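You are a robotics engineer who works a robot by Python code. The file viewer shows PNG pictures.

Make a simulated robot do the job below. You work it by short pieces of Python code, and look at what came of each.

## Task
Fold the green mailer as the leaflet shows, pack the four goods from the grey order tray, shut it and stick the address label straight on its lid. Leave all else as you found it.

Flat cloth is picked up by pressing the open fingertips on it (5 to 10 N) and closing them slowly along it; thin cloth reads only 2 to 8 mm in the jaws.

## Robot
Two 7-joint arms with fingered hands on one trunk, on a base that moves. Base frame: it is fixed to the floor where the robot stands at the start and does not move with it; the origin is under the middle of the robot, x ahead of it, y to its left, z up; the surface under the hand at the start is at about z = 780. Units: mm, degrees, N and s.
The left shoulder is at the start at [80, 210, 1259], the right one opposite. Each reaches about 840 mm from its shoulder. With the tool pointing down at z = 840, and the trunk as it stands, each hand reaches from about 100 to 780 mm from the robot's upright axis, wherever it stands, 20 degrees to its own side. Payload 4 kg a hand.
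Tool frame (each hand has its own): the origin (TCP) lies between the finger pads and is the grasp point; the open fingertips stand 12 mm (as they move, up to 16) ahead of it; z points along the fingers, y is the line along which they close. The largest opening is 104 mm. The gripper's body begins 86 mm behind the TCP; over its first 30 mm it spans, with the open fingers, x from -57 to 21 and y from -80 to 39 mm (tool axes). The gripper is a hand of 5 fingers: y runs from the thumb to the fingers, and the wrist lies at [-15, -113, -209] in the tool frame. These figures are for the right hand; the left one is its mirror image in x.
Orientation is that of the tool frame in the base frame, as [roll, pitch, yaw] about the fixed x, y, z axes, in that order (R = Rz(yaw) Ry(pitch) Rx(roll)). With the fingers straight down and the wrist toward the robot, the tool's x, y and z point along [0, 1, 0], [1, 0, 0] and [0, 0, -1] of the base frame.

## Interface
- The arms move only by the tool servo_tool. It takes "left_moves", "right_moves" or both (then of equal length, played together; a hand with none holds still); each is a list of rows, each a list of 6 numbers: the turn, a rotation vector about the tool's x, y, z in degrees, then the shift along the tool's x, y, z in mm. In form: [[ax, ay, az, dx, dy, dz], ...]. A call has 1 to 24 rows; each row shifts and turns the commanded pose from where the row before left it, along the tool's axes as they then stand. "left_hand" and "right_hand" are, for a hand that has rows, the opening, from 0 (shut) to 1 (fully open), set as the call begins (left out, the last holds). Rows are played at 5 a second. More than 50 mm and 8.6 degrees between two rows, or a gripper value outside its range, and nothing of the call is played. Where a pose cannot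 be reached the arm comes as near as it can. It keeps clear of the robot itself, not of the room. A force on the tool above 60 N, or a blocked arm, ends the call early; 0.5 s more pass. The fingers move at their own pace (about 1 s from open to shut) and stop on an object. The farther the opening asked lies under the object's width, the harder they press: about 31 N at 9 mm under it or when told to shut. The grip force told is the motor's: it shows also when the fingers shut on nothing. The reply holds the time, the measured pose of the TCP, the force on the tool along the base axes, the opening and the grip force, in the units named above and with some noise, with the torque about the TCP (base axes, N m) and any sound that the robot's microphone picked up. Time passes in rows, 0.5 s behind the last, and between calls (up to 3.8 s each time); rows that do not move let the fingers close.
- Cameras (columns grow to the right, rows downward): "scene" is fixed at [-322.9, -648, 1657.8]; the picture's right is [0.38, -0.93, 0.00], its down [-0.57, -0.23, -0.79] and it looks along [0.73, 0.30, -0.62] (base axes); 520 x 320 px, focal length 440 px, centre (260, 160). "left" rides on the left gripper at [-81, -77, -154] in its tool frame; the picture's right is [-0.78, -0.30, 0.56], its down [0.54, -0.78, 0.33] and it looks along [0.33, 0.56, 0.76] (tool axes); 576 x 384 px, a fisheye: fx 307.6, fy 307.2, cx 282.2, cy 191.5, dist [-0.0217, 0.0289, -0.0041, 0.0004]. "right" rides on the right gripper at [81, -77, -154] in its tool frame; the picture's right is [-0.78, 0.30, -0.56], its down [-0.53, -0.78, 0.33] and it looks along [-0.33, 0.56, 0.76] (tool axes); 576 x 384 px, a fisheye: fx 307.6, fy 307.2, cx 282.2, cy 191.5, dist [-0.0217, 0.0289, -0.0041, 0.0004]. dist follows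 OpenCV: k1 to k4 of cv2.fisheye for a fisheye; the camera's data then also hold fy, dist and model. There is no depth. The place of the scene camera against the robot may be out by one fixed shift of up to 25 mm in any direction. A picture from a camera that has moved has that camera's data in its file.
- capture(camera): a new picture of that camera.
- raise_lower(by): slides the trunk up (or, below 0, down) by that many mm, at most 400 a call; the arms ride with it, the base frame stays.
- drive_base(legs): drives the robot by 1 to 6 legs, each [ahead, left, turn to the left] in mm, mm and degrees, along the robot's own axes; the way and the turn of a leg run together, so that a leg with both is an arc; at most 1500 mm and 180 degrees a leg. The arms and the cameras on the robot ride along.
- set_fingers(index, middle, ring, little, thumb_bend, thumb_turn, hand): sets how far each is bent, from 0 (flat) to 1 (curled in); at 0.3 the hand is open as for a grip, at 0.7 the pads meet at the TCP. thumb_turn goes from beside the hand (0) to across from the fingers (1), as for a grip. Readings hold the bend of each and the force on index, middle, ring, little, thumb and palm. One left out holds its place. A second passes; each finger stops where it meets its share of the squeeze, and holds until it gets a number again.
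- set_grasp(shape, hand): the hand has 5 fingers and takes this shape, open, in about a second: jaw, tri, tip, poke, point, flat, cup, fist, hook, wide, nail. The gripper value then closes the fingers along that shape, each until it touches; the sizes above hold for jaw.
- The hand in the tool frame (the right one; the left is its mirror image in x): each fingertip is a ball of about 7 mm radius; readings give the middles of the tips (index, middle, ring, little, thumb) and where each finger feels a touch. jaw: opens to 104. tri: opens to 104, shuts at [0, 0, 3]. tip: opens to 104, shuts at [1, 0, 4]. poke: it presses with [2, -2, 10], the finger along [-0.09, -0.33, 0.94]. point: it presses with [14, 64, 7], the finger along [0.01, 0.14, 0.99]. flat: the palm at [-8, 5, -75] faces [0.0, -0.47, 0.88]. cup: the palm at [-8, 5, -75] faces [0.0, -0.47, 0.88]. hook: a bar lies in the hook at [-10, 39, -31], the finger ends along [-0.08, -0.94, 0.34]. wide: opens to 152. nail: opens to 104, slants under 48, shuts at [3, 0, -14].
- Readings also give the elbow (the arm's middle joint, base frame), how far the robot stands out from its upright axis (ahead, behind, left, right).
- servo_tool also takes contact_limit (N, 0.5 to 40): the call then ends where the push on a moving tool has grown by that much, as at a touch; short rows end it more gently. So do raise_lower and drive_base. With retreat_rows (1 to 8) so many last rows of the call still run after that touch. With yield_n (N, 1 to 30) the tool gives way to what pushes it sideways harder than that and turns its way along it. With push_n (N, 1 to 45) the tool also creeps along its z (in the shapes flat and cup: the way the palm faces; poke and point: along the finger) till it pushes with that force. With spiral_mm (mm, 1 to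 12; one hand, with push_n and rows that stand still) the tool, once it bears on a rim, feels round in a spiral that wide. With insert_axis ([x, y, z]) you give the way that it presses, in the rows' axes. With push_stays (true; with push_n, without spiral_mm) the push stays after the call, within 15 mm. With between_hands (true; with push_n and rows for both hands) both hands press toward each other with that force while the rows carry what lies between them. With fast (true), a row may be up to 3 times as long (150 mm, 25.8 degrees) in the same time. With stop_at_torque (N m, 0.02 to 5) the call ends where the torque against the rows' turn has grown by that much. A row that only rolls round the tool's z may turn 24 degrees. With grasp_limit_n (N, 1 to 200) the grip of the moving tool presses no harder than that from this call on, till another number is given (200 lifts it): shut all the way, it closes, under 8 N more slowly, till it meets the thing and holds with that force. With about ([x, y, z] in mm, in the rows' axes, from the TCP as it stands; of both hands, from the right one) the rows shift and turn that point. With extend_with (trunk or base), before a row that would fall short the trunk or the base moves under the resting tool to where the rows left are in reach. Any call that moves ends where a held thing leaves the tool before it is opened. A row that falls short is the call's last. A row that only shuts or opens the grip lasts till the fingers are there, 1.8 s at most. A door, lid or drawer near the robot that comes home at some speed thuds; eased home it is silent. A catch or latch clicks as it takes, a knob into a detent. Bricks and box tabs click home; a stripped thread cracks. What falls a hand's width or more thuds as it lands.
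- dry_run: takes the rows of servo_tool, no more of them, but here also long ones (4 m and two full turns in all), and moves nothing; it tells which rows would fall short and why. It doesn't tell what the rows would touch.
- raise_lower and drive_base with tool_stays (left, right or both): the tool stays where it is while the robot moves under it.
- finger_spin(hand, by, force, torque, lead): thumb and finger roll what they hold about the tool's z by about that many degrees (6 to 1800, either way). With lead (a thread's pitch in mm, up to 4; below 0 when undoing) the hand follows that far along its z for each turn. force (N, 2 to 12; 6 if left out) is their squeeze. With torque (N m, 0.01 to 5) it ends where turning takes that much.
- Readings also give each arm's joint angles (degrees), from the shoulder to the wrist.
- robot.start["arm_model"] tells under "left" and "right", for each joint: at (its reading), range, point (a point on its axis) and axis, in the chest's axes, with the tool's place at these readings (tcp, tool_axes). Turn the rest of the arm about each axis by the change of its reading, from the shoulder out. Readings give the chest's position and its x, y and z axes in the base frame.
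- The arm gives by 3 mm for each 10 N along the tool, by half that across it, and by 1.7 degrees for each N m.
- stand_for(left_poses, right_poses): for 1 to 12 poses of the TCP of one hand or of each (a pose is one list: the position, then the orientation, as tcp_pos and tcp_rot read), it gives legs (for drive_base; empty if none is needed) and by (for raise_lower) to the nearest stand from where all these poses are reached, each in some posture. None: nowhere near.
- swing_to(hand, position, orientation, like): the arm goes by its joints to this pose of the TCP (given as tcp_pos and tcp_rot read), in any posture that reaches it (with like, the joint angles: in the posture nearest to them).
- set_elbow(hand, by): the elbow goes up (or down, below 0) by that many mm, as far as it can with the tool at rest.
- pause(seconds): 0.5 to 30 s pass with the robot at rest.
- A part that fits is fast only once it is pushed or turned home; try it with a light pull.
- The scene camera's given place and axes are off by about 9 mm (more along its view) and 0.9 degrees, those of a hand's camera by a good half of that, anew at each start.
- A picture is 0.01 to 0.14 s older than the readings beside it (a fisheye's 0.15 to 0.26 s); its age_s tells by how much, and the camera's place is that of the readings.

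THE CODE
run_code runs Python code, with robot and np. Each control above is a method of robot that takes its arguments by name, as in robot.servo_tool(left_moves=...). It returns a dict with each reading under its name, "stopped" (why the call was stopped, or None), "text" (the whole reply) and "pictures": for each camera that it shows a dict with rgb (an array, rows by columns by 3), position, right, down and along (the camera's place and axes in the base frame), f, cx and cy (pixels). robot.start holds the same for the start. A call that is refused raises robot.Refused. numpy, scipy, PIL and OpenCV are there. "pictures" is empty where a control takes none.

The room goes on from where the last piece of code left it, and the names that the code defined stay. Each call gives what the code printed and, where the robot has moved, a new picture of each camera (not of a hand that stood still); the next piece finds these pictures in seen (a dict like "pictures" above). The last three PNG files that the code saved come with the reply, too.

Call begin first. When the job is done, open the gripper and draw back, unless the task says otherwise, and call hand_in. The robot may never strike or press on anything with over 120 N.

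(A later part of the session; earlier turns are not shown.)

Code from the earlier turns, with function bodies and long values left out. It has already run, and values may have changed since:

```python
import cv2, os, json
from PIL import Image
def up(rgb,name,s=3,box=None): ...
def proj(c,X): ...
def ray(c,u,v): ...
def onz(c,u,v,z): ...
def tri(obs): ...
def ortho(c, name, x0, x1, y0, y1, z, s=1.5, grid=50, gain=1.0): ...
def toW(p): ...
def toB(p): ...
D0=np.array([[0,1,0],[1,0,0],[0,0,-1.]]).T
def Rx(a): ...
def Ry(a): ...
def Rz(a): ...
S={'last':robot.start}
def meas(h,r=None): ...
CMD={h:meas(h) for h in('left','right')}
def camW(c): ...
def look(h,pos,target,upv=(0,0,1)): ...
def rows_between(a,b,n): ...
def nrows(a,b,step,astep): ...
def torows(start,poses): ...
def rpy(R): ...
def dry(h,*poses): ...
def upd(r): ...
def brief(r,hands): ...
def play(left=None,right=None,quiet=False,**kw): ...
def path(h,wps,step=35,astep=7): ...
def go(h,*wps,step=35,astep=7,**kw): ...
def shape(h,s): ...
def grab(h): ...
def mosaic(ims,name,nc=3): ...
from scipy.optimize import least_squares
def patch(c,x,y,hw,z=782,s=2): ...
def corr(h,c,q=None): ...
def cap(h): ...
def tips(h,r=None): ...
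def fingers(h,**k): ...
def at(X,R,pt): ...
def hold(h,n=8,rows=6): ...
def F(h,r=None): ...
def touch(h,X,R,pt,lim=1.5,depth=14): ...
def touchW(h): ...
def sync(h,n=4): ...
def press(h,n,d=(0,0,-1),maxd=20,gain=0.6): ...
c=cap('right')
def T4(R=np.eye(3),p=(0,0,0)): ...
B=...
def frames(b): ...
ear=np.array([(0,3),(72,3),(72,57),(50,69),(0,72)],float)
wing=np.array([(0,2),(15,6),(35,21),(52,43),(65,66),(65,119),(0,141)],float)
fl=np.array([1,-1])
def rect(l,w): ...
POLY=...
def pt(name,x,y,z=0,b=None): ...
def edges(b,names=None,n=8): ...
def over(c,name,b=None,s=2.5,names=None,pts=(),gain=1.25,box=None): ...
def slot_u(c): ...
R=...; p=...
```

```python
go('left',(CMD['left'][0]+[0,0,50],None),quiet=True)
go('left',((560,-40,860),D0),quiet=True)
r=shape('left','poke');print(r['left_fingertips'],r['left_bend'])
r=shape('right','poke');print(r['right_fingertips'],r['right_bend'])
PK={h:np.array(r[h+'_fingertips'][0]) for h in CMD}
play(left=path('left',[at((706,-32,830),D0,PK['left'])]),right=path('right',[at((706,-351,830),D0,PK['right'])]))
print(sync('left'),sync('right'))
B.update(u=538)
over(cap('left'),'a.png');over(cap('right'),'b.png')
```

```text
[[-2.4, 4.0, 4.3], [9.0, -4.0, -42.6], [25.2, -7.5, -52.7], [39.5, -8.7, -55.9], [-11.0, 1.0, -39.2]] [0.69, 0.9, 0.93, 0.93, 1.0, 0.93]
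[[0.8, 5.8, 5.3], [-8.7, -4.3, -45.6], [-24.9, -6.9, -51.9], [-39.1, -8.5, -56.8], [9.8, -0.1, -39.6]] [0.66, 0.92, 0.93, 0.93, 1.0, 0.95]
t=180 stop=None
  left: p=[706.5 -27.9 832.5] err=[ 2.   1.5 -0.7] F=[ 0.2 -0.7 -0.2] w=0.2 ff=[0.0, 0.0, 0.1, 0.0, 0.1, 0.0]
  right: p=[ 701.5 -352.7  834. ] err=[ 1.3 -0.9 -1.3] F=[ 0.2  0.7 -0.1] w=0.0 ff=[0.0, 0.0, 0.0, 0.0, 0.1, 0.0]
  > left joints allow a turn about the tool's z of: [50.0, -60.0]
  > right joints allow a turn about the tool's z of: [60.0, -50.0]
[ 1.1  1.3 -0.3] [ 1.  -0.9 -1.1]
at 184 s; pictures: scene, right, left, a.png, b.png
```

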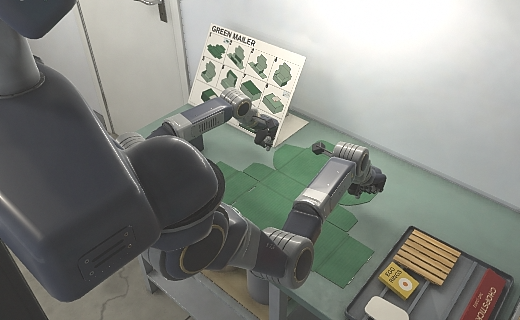

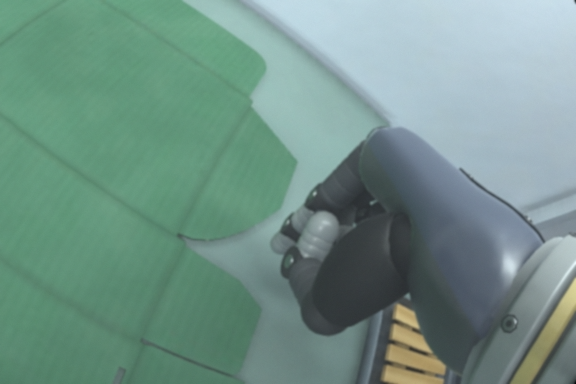

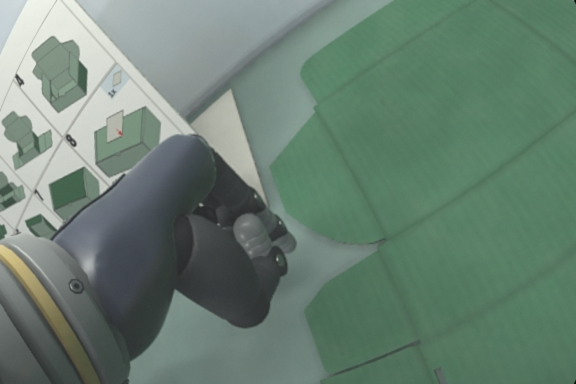

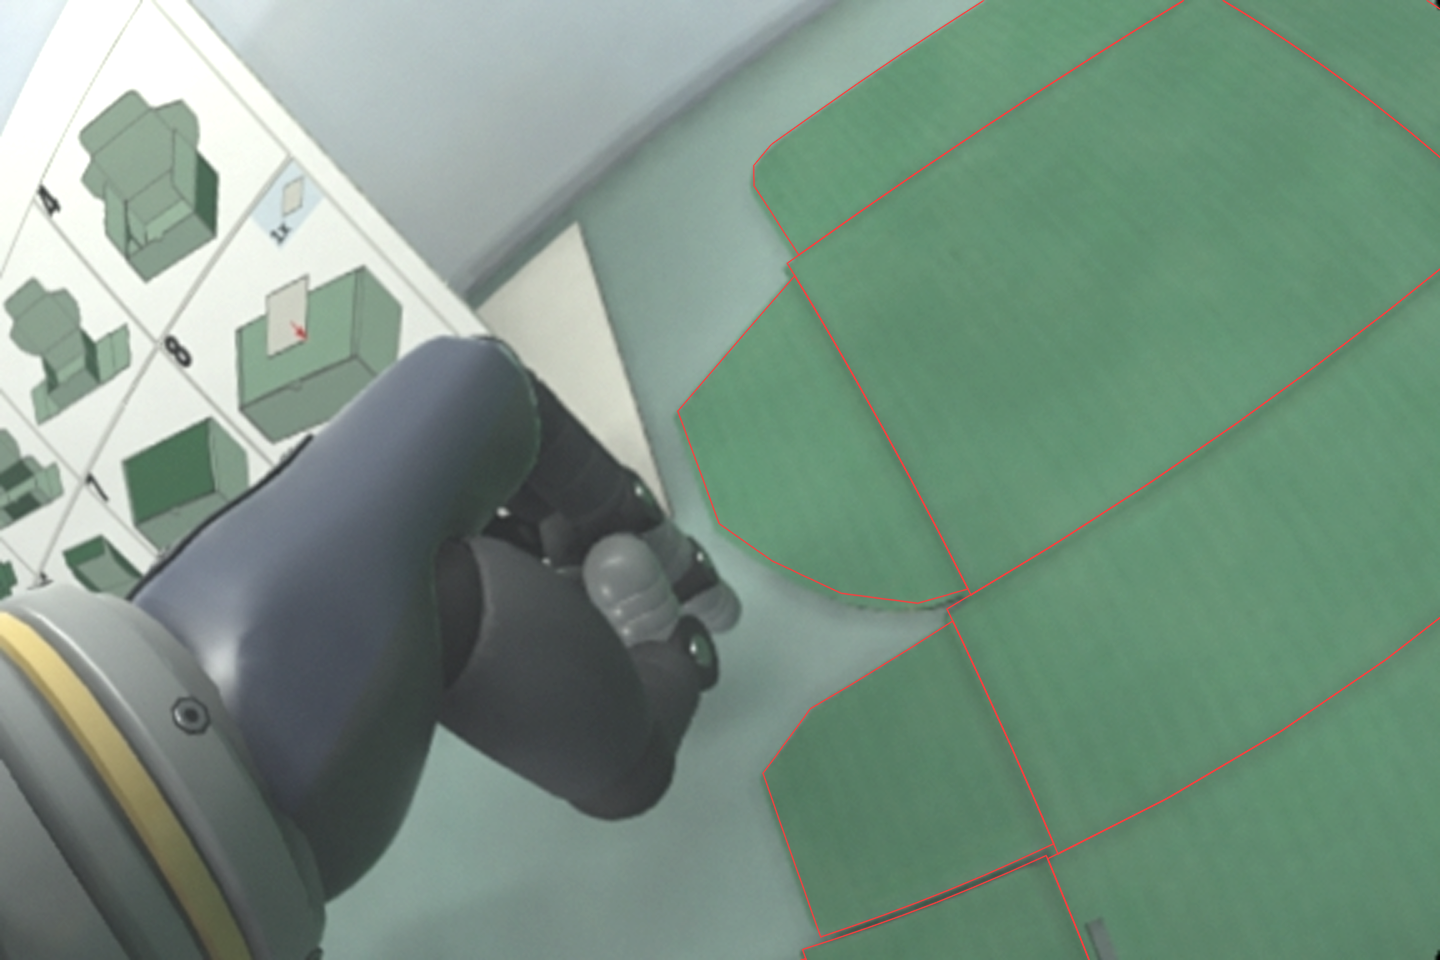

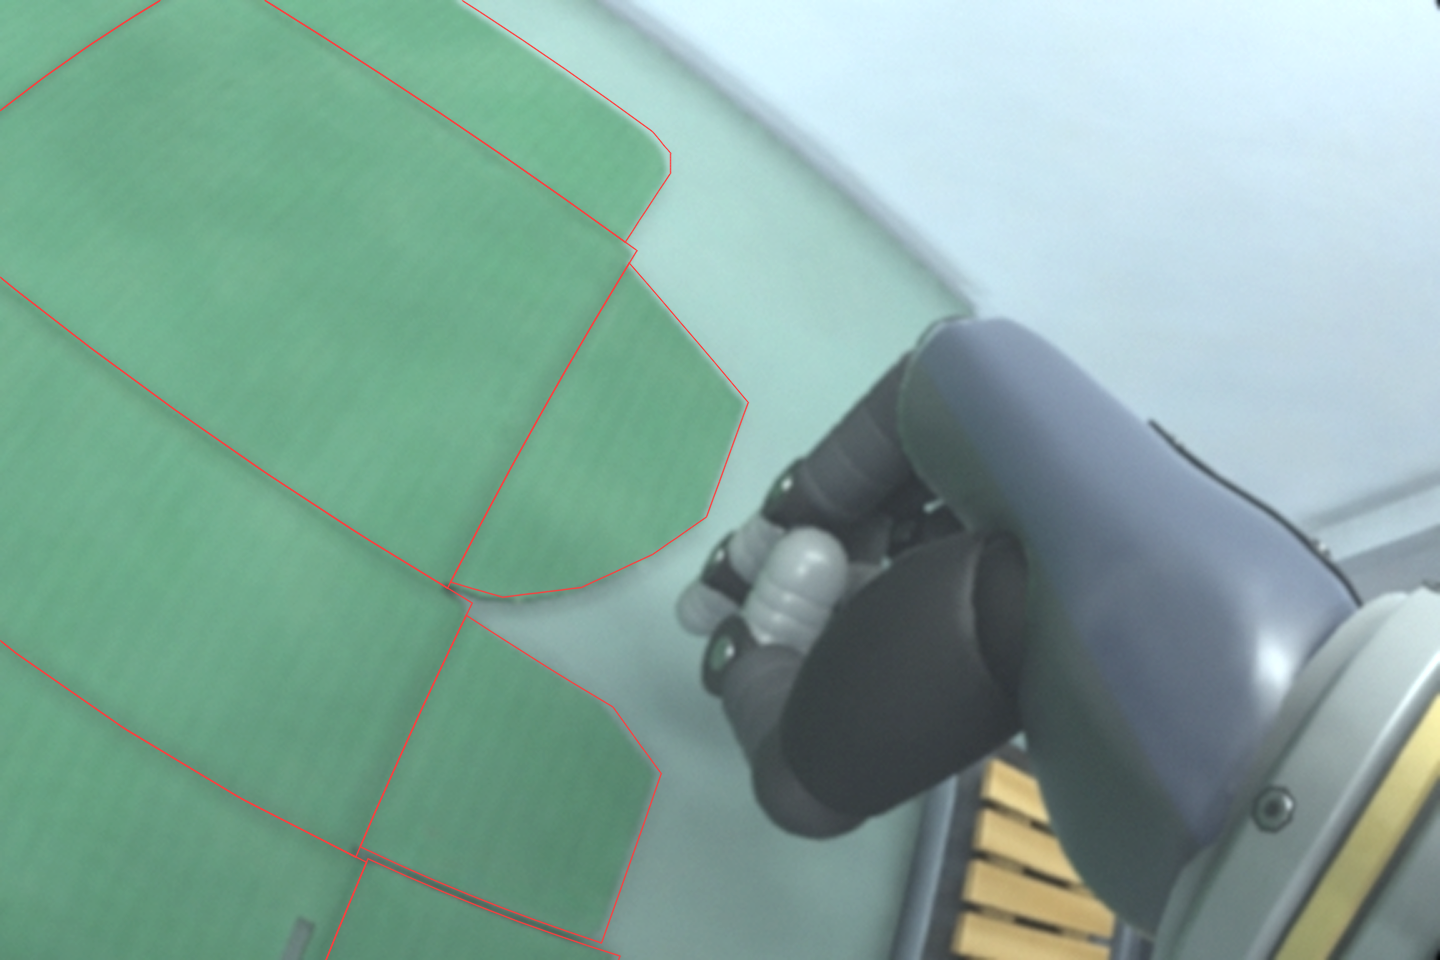

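```python
def both(l,r,step=35,astep=7,**kw):
    a=path('left',l,step,astep);b=path('right',r,step,astep)
    return play(left=a,right=b,**kw)
PK={h:np.array(S['last'][h+'_fingertips'][0]) for h in CMD}
both([at((698,-37,795),D0,PK['left'])],[at((698,-346,795),D0,PK['right'])],quiet=True)
both([at((698,-37,787.5),D0,PK['left'])],[at((698,-346,787.5),D0,PK['right'])],step=2)
print(tips('left')[0],tips('right')[0])
```

```text
t=187 stop=None
  left: p=[697.6 -35.5 792.6] err=[ 1.1 -1.1  1.9] F=[0.1 0.4 0.7] w=0.2 ff=[0.0, 0.1, 0.1, 0.0, 0.0, 0.0]
  right: p=[ 696.8 -349.2  791.2] err=[-0.4  0.5  0. ] F=[-0.8  1.  -0.1] w=0.0 ff=[0.0, 0.0, 0.2, 0.0, 0.0, 0.1]
  > left joints allow a turn about the tool's z of: [50.0, -50.0]
  > right joints allow a turn about the tool's z of: [50.0, -50.0]
[699.1 -38.1 789.4] [ 697.6 -345.5  787.5]
at 187 s; pictures: scene, right, left
```

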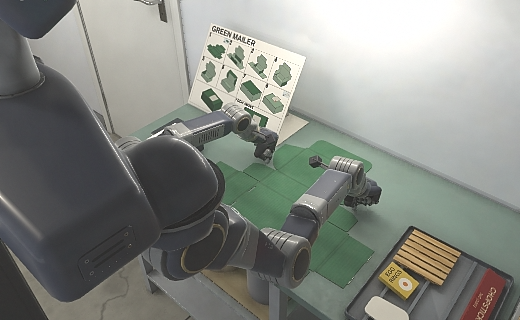

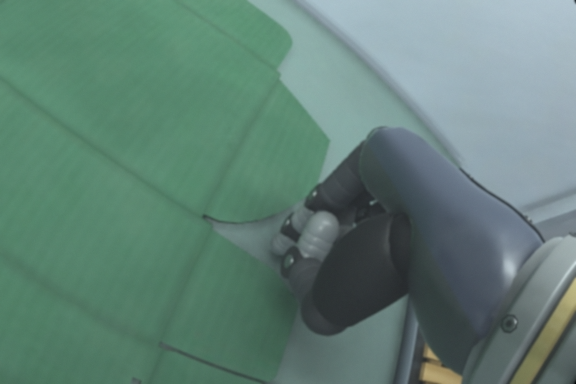

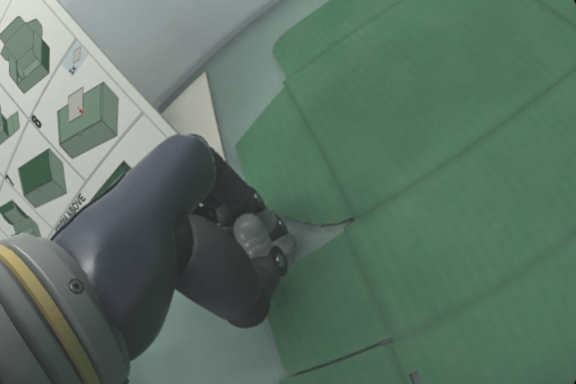

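```python
def rel(h,d): return (CMD[h][0]+np.array(d,float),CMD[h][1])
def nudge(h,n=1.0,d=(0,0,-1),stp=0.6,maxd=8,fi=0):
    d=np.array(d,float);tot=0
    while tot<maxd:
        r=play(**{h:[rel(h,d*stp)]*2},quiet=True);tot+=stp
        if max(r[h+'_finger forces'])>n: break
    print('nudge',h,round(tot,1),r[h+'_finger forces'],tips(h)[fi],touchW(h))
nudge('left',0.8);nudge('right',0.8)
both([rel('left',(-55,0,0))],[rel('right',(-55,0,0))],step=3)
print(tips('left')[0],tips('right')[0])
B.update(u=490)
over(cap('left'),'a.png',s=2);over(cap('right'),'b.png',s=2)
```

```text
nudge left 1.2 [2.0, 0.0, 0.1, 0.0, 0.0, 0.1] [696.8 -36.4 788.4] [[699.7, -39.7, 780.6], None, None, None, None]
nudge right 3.6 [2.4, 0.0, 0.1, 0.0, 0.1, 0.1] [ 697.5 -346.5  786.9] [[700.7, -344.6, 778.8], None, None, None, None]
t=196 stop=None
  left: p=[640.3 -34.2 789.6] err=[-1.2  0.2  0.1] F=[0.6 0.5 2.3] w=0.2 ff=[2.2, 0.0, 0.0, 0.1, 0.0, 0.0]
  right: p=[ 642.8 -349.4  788.6] err=[0.6 0.3 1. ] F=[0.7 0.8 0.7] w=0.0 ff=[0.8, 0.0, 0.0, 0.0, 0.0, 0.0]
  > left joints allow a turn about the tool's z of: [80.0, -80.0]
  > right joints allow a turn about the tool's z of: [80.0, -70.0]
[640.3 -36.5 786.5] [ 639.  -346.9  786.9]
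at 196 s; pictures: scene, right, left, a.png, b.png
```

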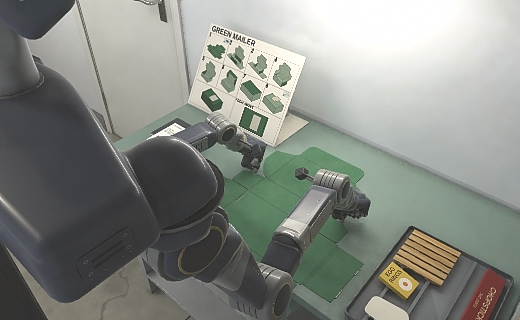

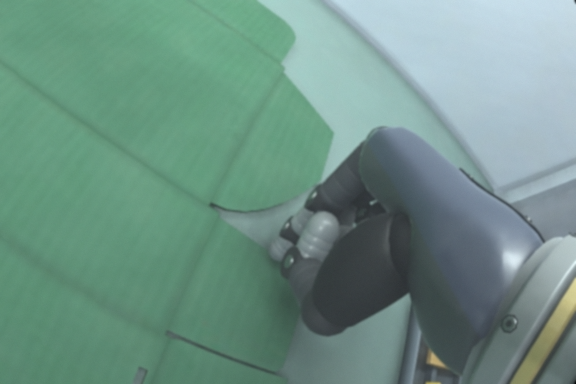

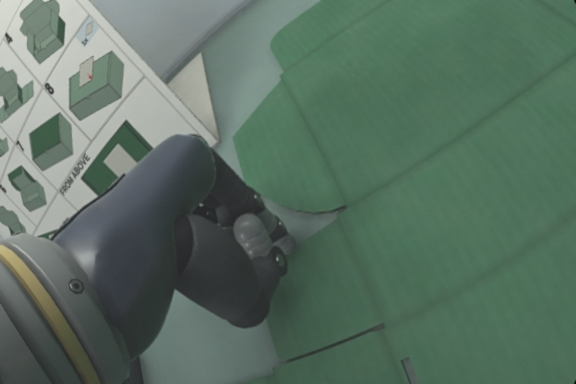

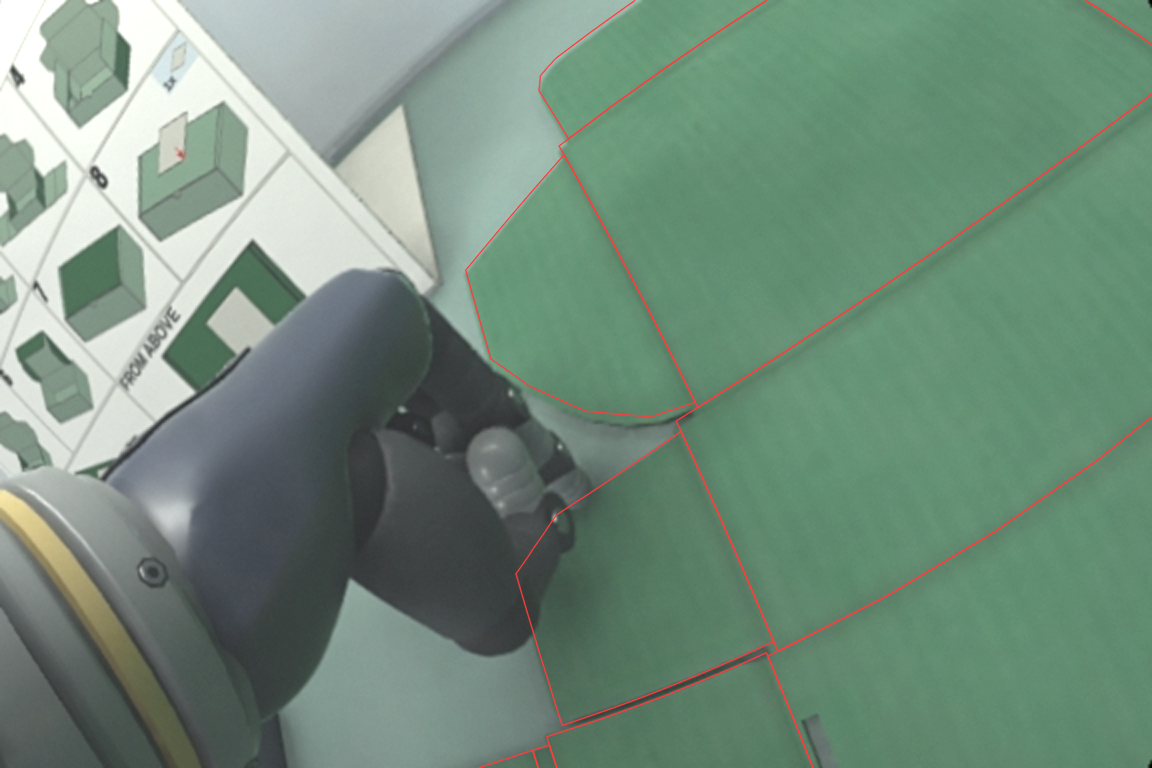

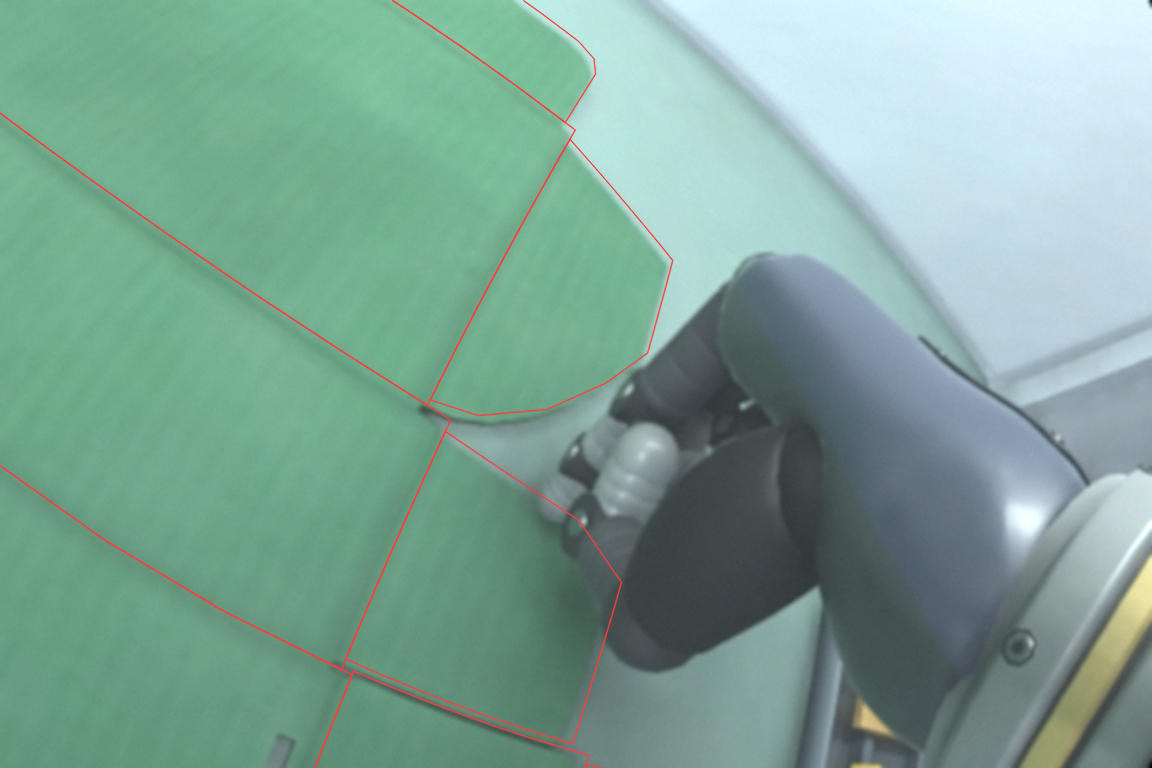

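```python
both([rel('left',(-73,0,0))],[rel('right',(-71,0,0))],step=3.5)
print(tips('left')[0],tips('right')[0])
both([rel('left',(4,0,0)),rel('left',(4,0,40))],[rel('right',(4,0,0)),rel('right',(4,0,40))],quiet=True)
both([((420,-60,900),D0)],[((450,-380,900),D0)],quiet=True)
print(sync('left'),sync('right'))
B.update(u=416,v=-190)
cl=cap('left');cr=cap('right')
over(cl,'a.png',s=2);over(cr,'b.png',s=2)
```

```text
t=201 stop=None
  left: p=[566.8 -34.1 790.1] err=[-1.7  0.3  0.6] F=[ 1.6 -1.   1.8] w=0.2 ff=[2.1, 0.0, 0.0, 0.1, 0.0, 0.1]
  right: p=[ 571.2 -349.5  791.3] err=[0.  0.2 3.7] F=[ 0.7 -0.3  4.2] w=0.0 ff=[3.7, 0.2, 0.0, 0.1, 0.0, 0.0]
  > left joints allow a turn about the tool's z of: [120.0, -120.0]
  > right joints allow a turn about the tool's z of: [120.0, -110.0]
[566.8 -36.4 787. ] [ 572.4 -347.9  788.4]
[-2.3  0.6  1.6] [-2.3  2.   2.5]
at 208 s; pictures: scene, right, left, a.png, b.png
```

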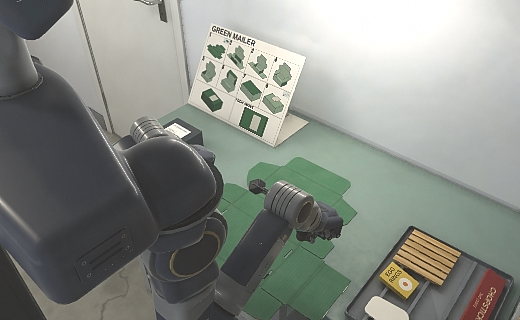

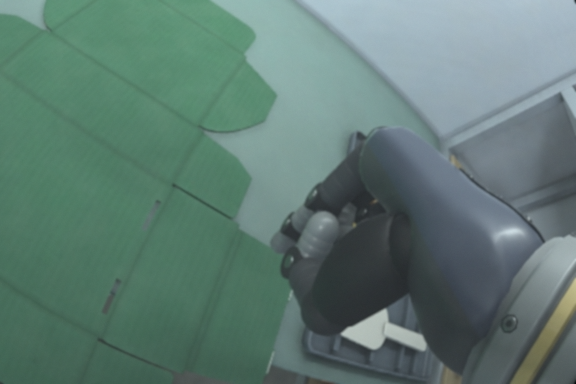

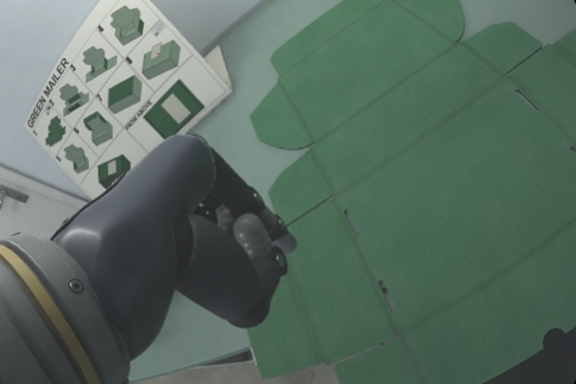

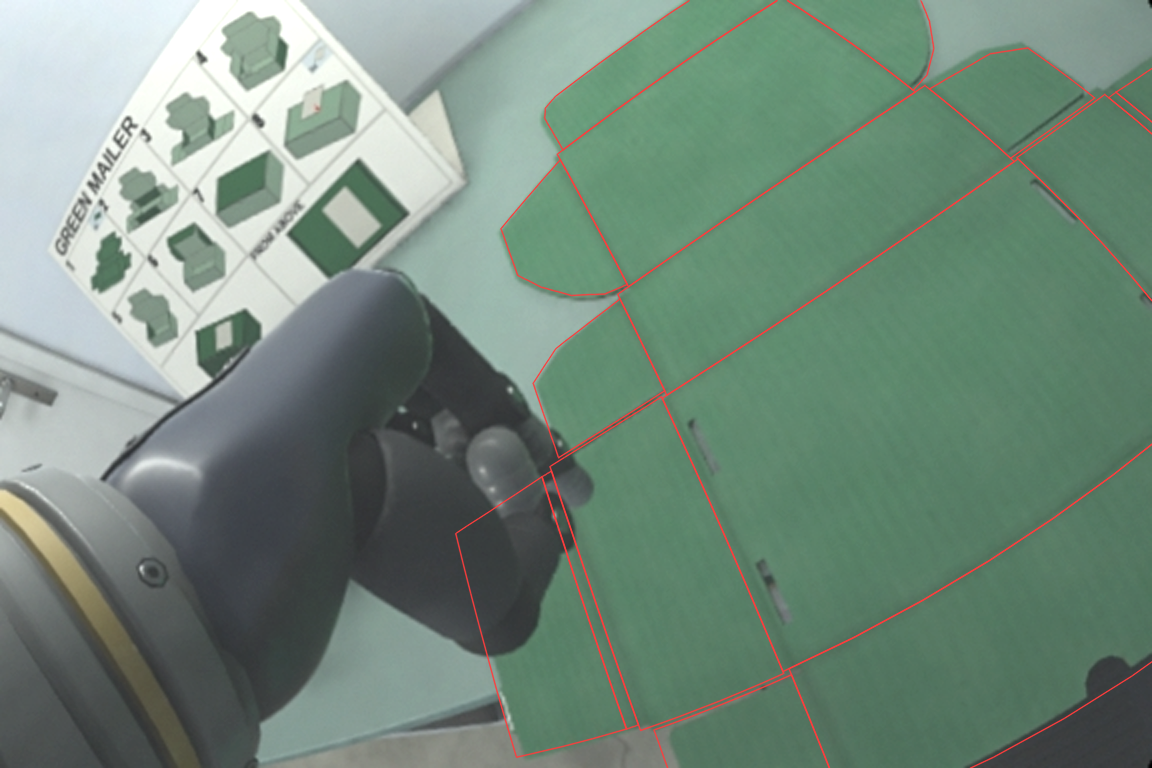

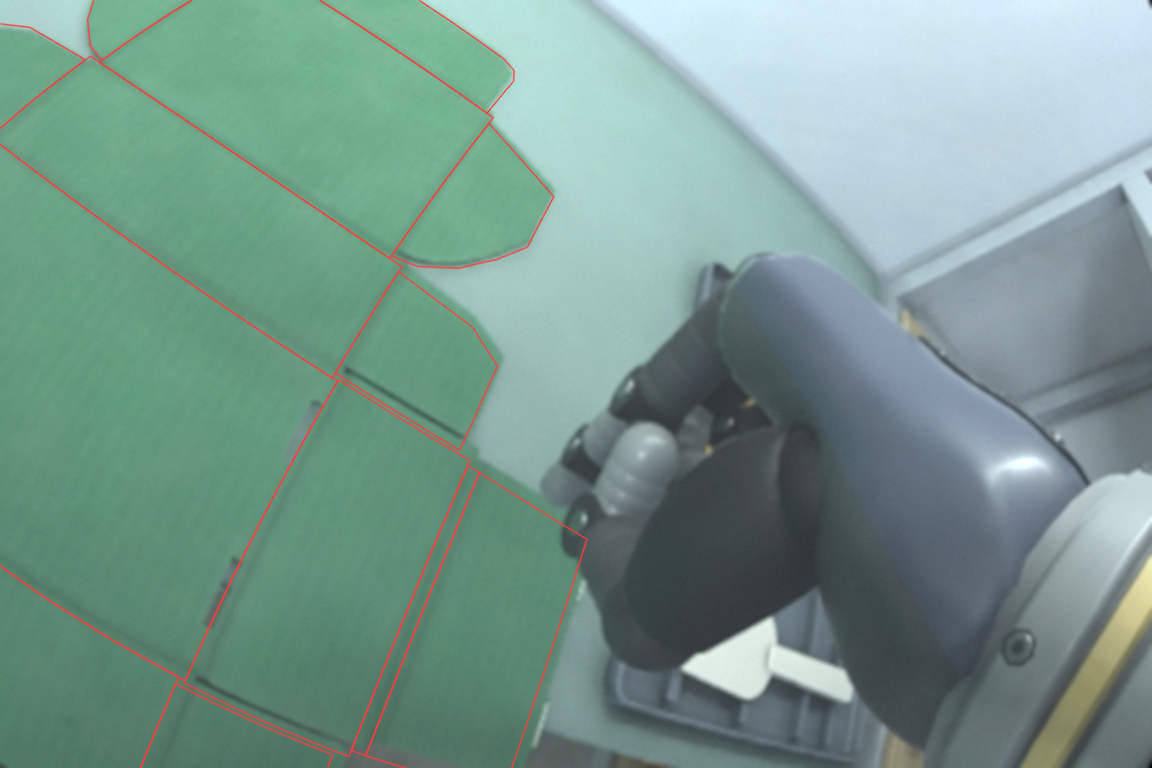

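```python
B.update(u=418,v=-191,yaw=1.0)
shape('right','point')
r=fingers('right',index=0.03);print(r['right_fingertips'],r['right_bend'])
IR=np.array(r['right_fingertips'][0])
RR=Rz(85)@D0
def arcpt(uc,r,a,off): 
    a=np.radians(a);return uc+r*np.cos(a)+off*np.sin(a), 782+r*np.sin(a)-off*np.cos(a)
ps=[at((606,-400,830),RR,IR),at((606,-400,795),RR,IR),at((606,-320,795),RR,IR)]
for a in (20,40,60,80,100,120,135):
    u,z=arcpt(496,110,a,8);ps.append(at((u,-320,z),RR,IR))
dry('right',*ps)
go('right',at((606,-400,850),RR,IR))
print(S['last']['right_joint angles'],toW(S['last']['right_elbow']),tips('right'))
```

```text
[[10.5, 93.2, -20.9], [-10.0, -6.9, -56.8], [-24.9, -10.9, -62.5], [-36.3, -10.2, -66.8], [18.0, 30.9, -26.1]] [0.03, 1.0, 0.99, 1.0, 1.0, 0.87]
right hand would fall short: row 1, 2, 3 (row 1: joint 4 at its end (1 is at the shoulder); short by 6.0 mm and 2.0 degrees; another posture of the arm reaches the last pose; with extend_with the robot looks for a place from which the rows are in reach)
right fingertips at the last pose, as now bent (base frame): [[295.0, -443.0, 865.0], [273.0, -543.0, 902.0], [286.0, -552.0, 907.0], [297.0, -557.0, 912.0], [263.0, -497.0, 870.0]]
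t=215 stop=None
  right: p=[ 611.2 -495.1  828.9] err=[ 2.9 -1.4 -0.2] F=[-0.9  0.3 -0.4] w=47.6 ff=[0.1, 0.0, 0.0, 0.0, 0.0, 0.0]
  > right joints allow a turn about the tool's z of: [200.0, 0.0]
[22.3, 66.7, -12.7, 4.1, 47.6, -83.8, -114.8] [ 342.5 -505.2 1122.1] [[ 608.9 -401.3  849.6]
 [ 620.4 -502.8  885.7]
 [ 634.8 -508.1  891.5]
 [ 646.2 -508.4  895.8]
 [ 595.9 -462.7  854.9]]
at 215 s; pictures: scene, right
```

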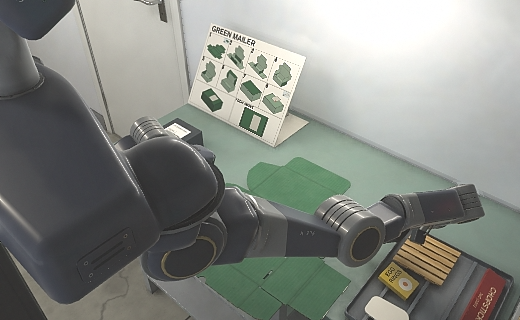

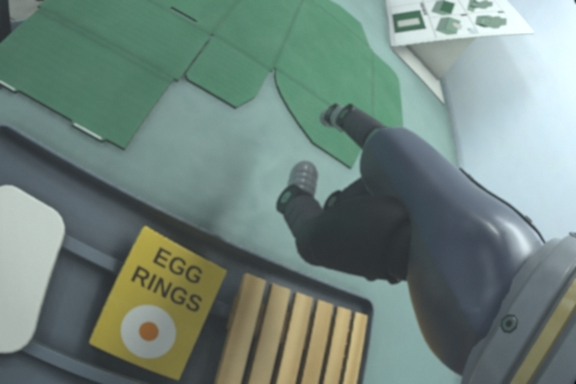

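```python
r=upd(robot.raise_lower(by=-110,tool_stays='both'));print(r['stopped'],r['trunk travel left (down, up)'],r['right_joint angles'],toW(r['right_elbow']),toW(r['left_elbow']))
print(sync('left'),sync('right'))
PKL=np.array(S['last']['left_fingertips'][0])
go('left',at((352,-190,830),D0,PKL),at((352,-190,797),D0,PKL))
print(S['last']['left_joint angles'],toW(S['last']['left_elbow']))
go('right',at((606,-368,850),RR,IR),at((606,-368,815),RR,IR),contact_limit=4)
over(cap('left'),'a.png',s=2);over(cap('right'),'b.png',s=2)
```

```text
None [-524.0, 316.0] [25.1, 63.9, -12.7, 30.5, 47.8, -101.3, -99.2] [ 331.8 -517.2  999.7] [157.2  19.2 853.8]
[-0.1 -1.2 -0.6] [ 2.2 -1.6  0.7]
t=223 stop=None
  left: p=[ 353.  -186.7  802.1] err=[1.2 0.2 1.8] F=[0.  0.  0.4] w=0.2 ff=[0.1, 0.0, 0.0, 0.0, 0.0, 0.0]
  > left joints allow a turn about the tool's z of: [270.0, -30.0]
[-24.3, 0.3, -29.5, 118.0, -29.0, -93.7, 45.6] [ 89.1  36.1 848. ]
t=227 stop=None
  right: p=[ 608.7 -459.9  795.3] err=[0.4 1.9 1.2] F=[0.9 0.4 0.3] w=47.6 ff=[0.0, 0.1, 0.0, 0.0, 0.2, 0.0]
  > right joints allow a turn about the tool's z of: [220.0, -20.0]
at 227 s; pictures: scene, right, left, a.png, b.png
```

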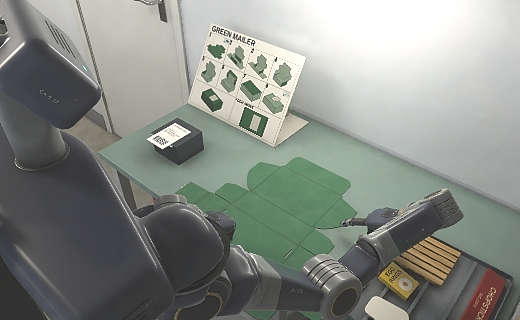

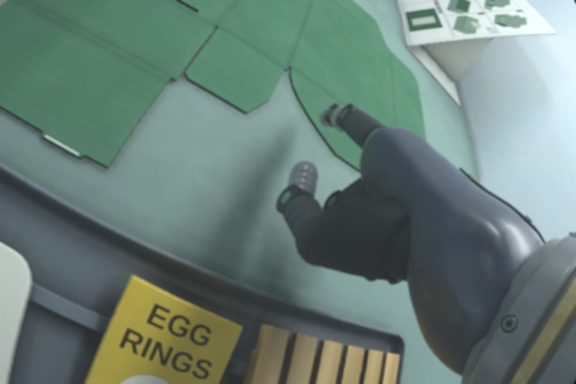

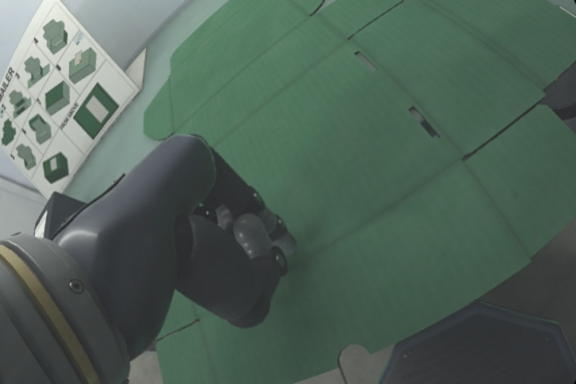

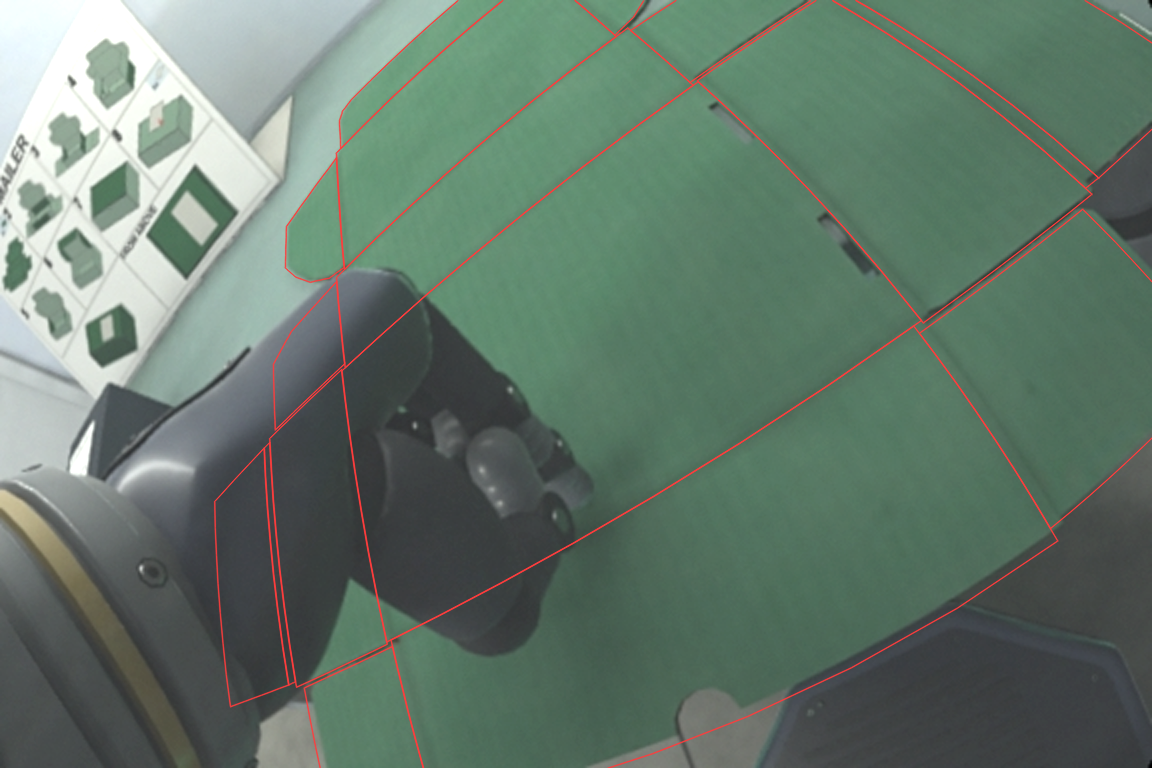

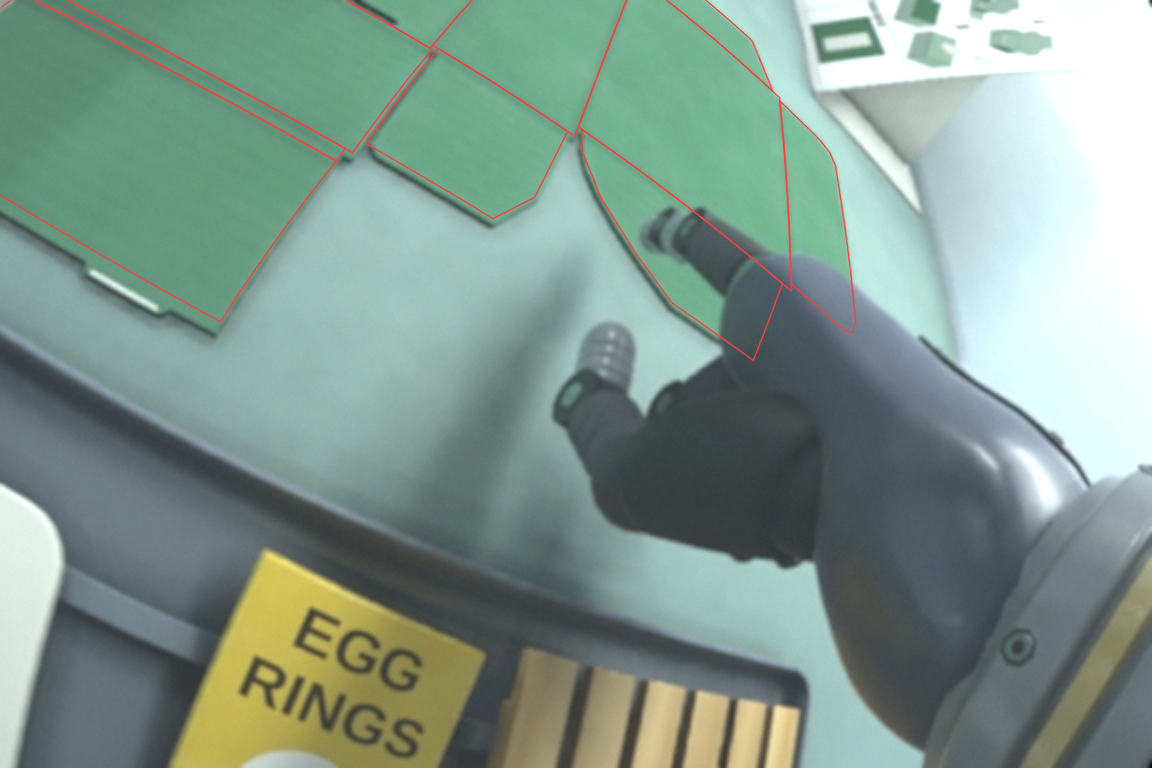

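```python
ims=[]
for z in (790,787,784,781):
    r=play(left=path('left',[at((352,-190,z),D0,PKL)],step=1.5)+[at((352,-190,z),D0,PKL)]*2,quiet=True)
    print(z,tips('left')[0],F('left'),r['left_finger forces'][0])
    ims.append(cap('right')['rgb'])
mosaic(ims,'a.png',2)
```

```text
790 [ 352.7 -188.9  789.8] [-0.6 -0.3  2. ] 2.1
787 [ 352.  -187.6  790.1] [-0.5 -1.7  4. ] 3.7
784 [ 353.1 -189.5  784.9] [-2.1 -0.7  2.8] 3.8
781 [ 353.8 -189.2  784.4] [-1.   0.4  3.8] 3.7
at 232 s; pictures: scene, left, a.png
```

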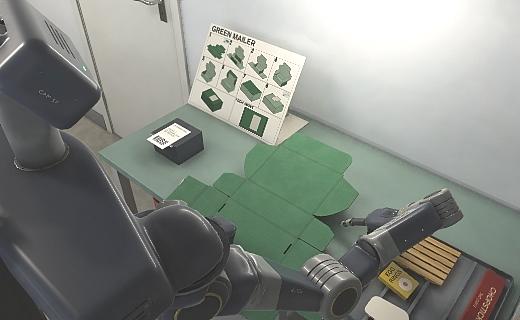

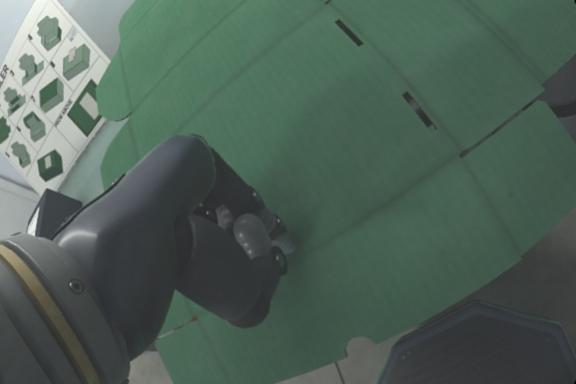

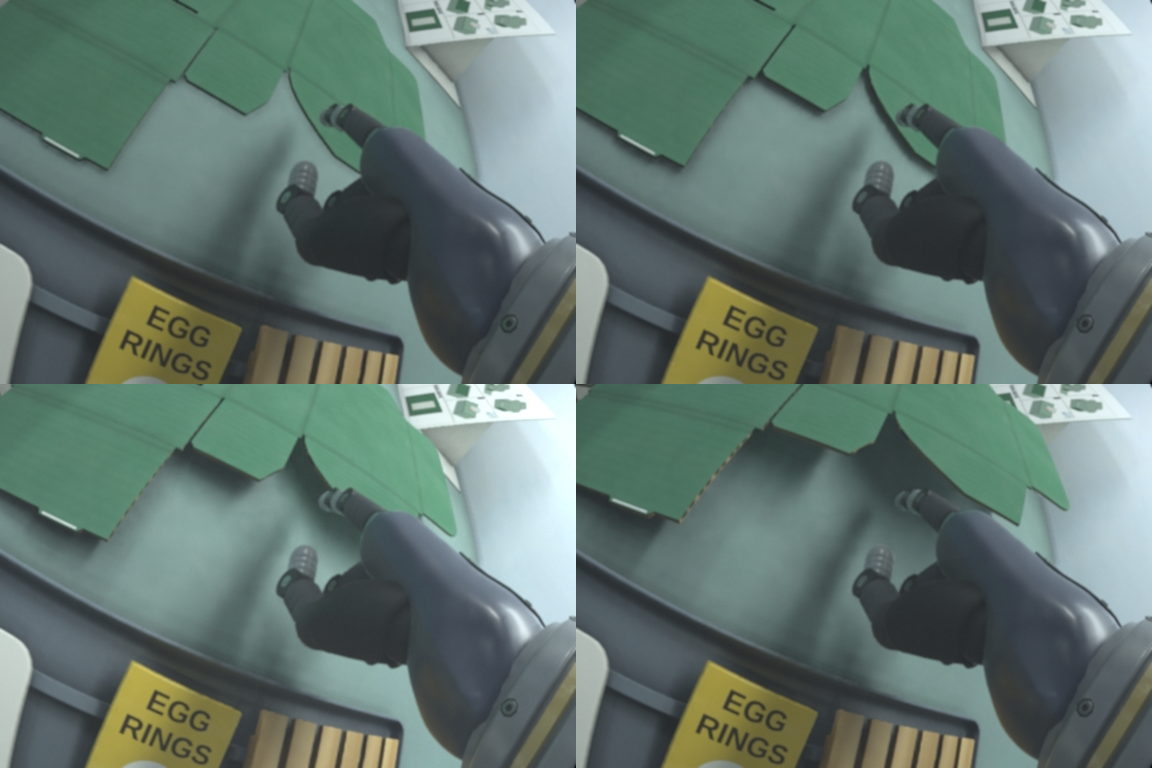

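```python
def fit(obs,free,b=None,prior=0.02,upd_=True):
    b=dict(b or B);x0=np.array([b[k] for k in free],float)
    def res(x):
        b.update(zip(free,x));Fm=frames(b)
        return np.r_[np.ravel([proj(c,(Fm[n]@[px,py,0,1])[:3])-[u,v] for c,n,px,py,u,v in obs]),(x-x0)*prior]
    s=least_squares(res,x0,loss='soft_l1');r=res(s.x)
    print({k:round(float(b[k]),1) for k in free},'res',r[:2*len(obs)].reshape(-1,2).tolist() if False else np.round(r[:2*len(obs)]))
    if upd_: B.update(b)
    return b
cr=cap('right');cl=cap('left')
b=fit([(cr,'ebr',72,3,197,44),(cr,'ebr',72,57,274,69),(cr,'wr',0,2,319,27),(cr,'wr',65,119,443,140),(cr,'ir',73,71,106,137),(cl,'base',-76,-117.5,463,156),(cl,'front',76,114.5,522,257)],['u','v','z','pitch','back','lid','sr','front'],upd_=False)
print(pt('wr',45,34,b=b),pt('wr',20,34,b=b))
over(cr,'a.png',b,s=2)
```

```text
{'u': 419.9, 'v': -192.3, 'z': 785.1, 'pitch': -18.7, 'back': -1.5, 'lid': -2.7, 'sr': 1.3, 'front': 24.2} res [-4. -0. -1.  1.  1. -1. -0. -0. -0.  0. -9. -1. -0. -0.]
[ 600.  -340.7  840.5] [ 599.6 -315.7  840.5]
at 232 s; pictures: a.png
```

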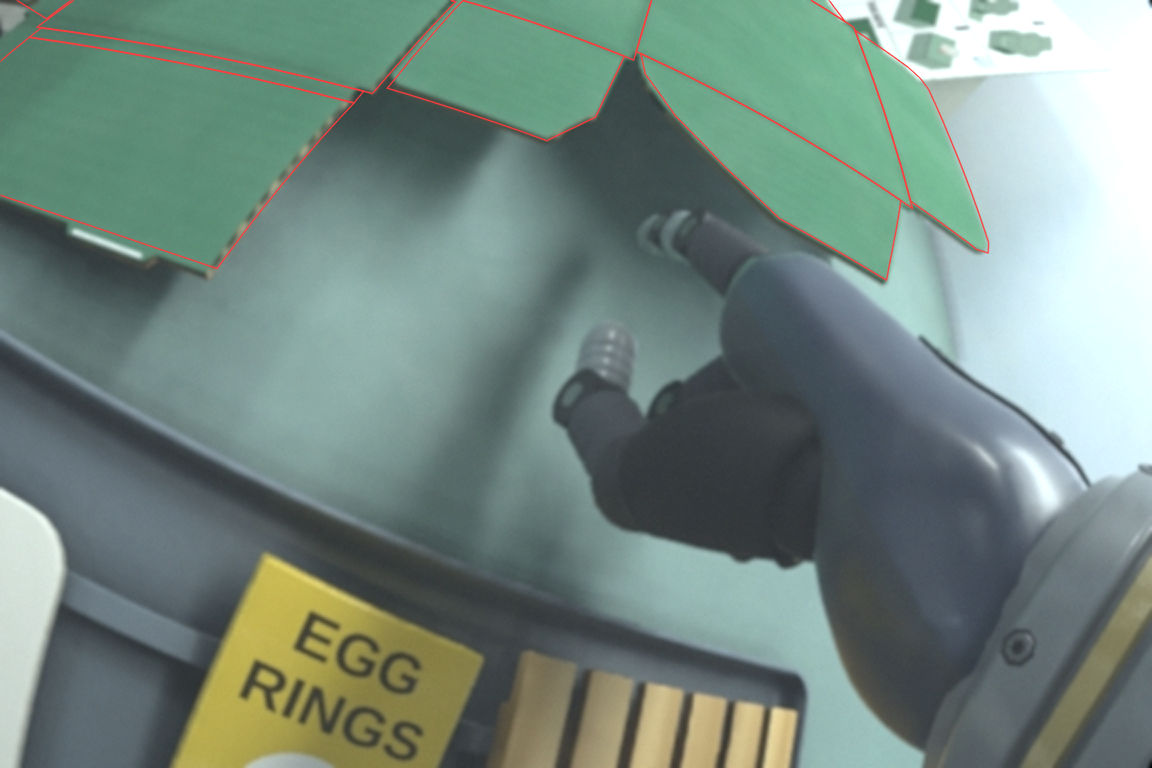

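```python
go('right',at((604,-312,813),RR,IR),step=6)
go('left',at((352,-190,795),D0,PKL),step=1.2)
go('left',at((360,-190,850),D0,PKL))
cr=cap('right');cl=cap('left')
over(cl,'a.png',s=2);over(cr,'b.png',s=2)
```

```text
t=235 stop=None
  right: p=[ 606.  -403.6  791.4] err=[-0.4  2.2 -0.7] F=[-0.1 -1.  -0.3] w=46.6 ff=[0.3, 0.0, 0.0, 0.0, 0.1, 0.0]
  > right joints allow a turn about the tool's z of: [210.0, -30.0]
t=237 stop=None
  left: p=[ 353.5 -185.1  798.5] err=[1.7 1.8 0.2] F=[-0.1 -0.7  0.4] w=0.2 ff=[0.0, 0.0, 0.1, 0.0, 0.1, 0.1]
  > left joints allow a turn about the tool's z of: [270.0, -30.0]
t=238 stop=None
  left: p=[ 359.  -187.   853.2] err=[-0.8 -0.1 -0.1] F=[-0.4  0.4 -0.1] w=0.2 ff=[0.1, 0.0, 0.0, 0.0, 0.0, 0.0]
  > left joints allow a turn about the tool's z of: [260.0, -10.0]
at 238 s; pictures: scene, right, left, a.png, b.png
```

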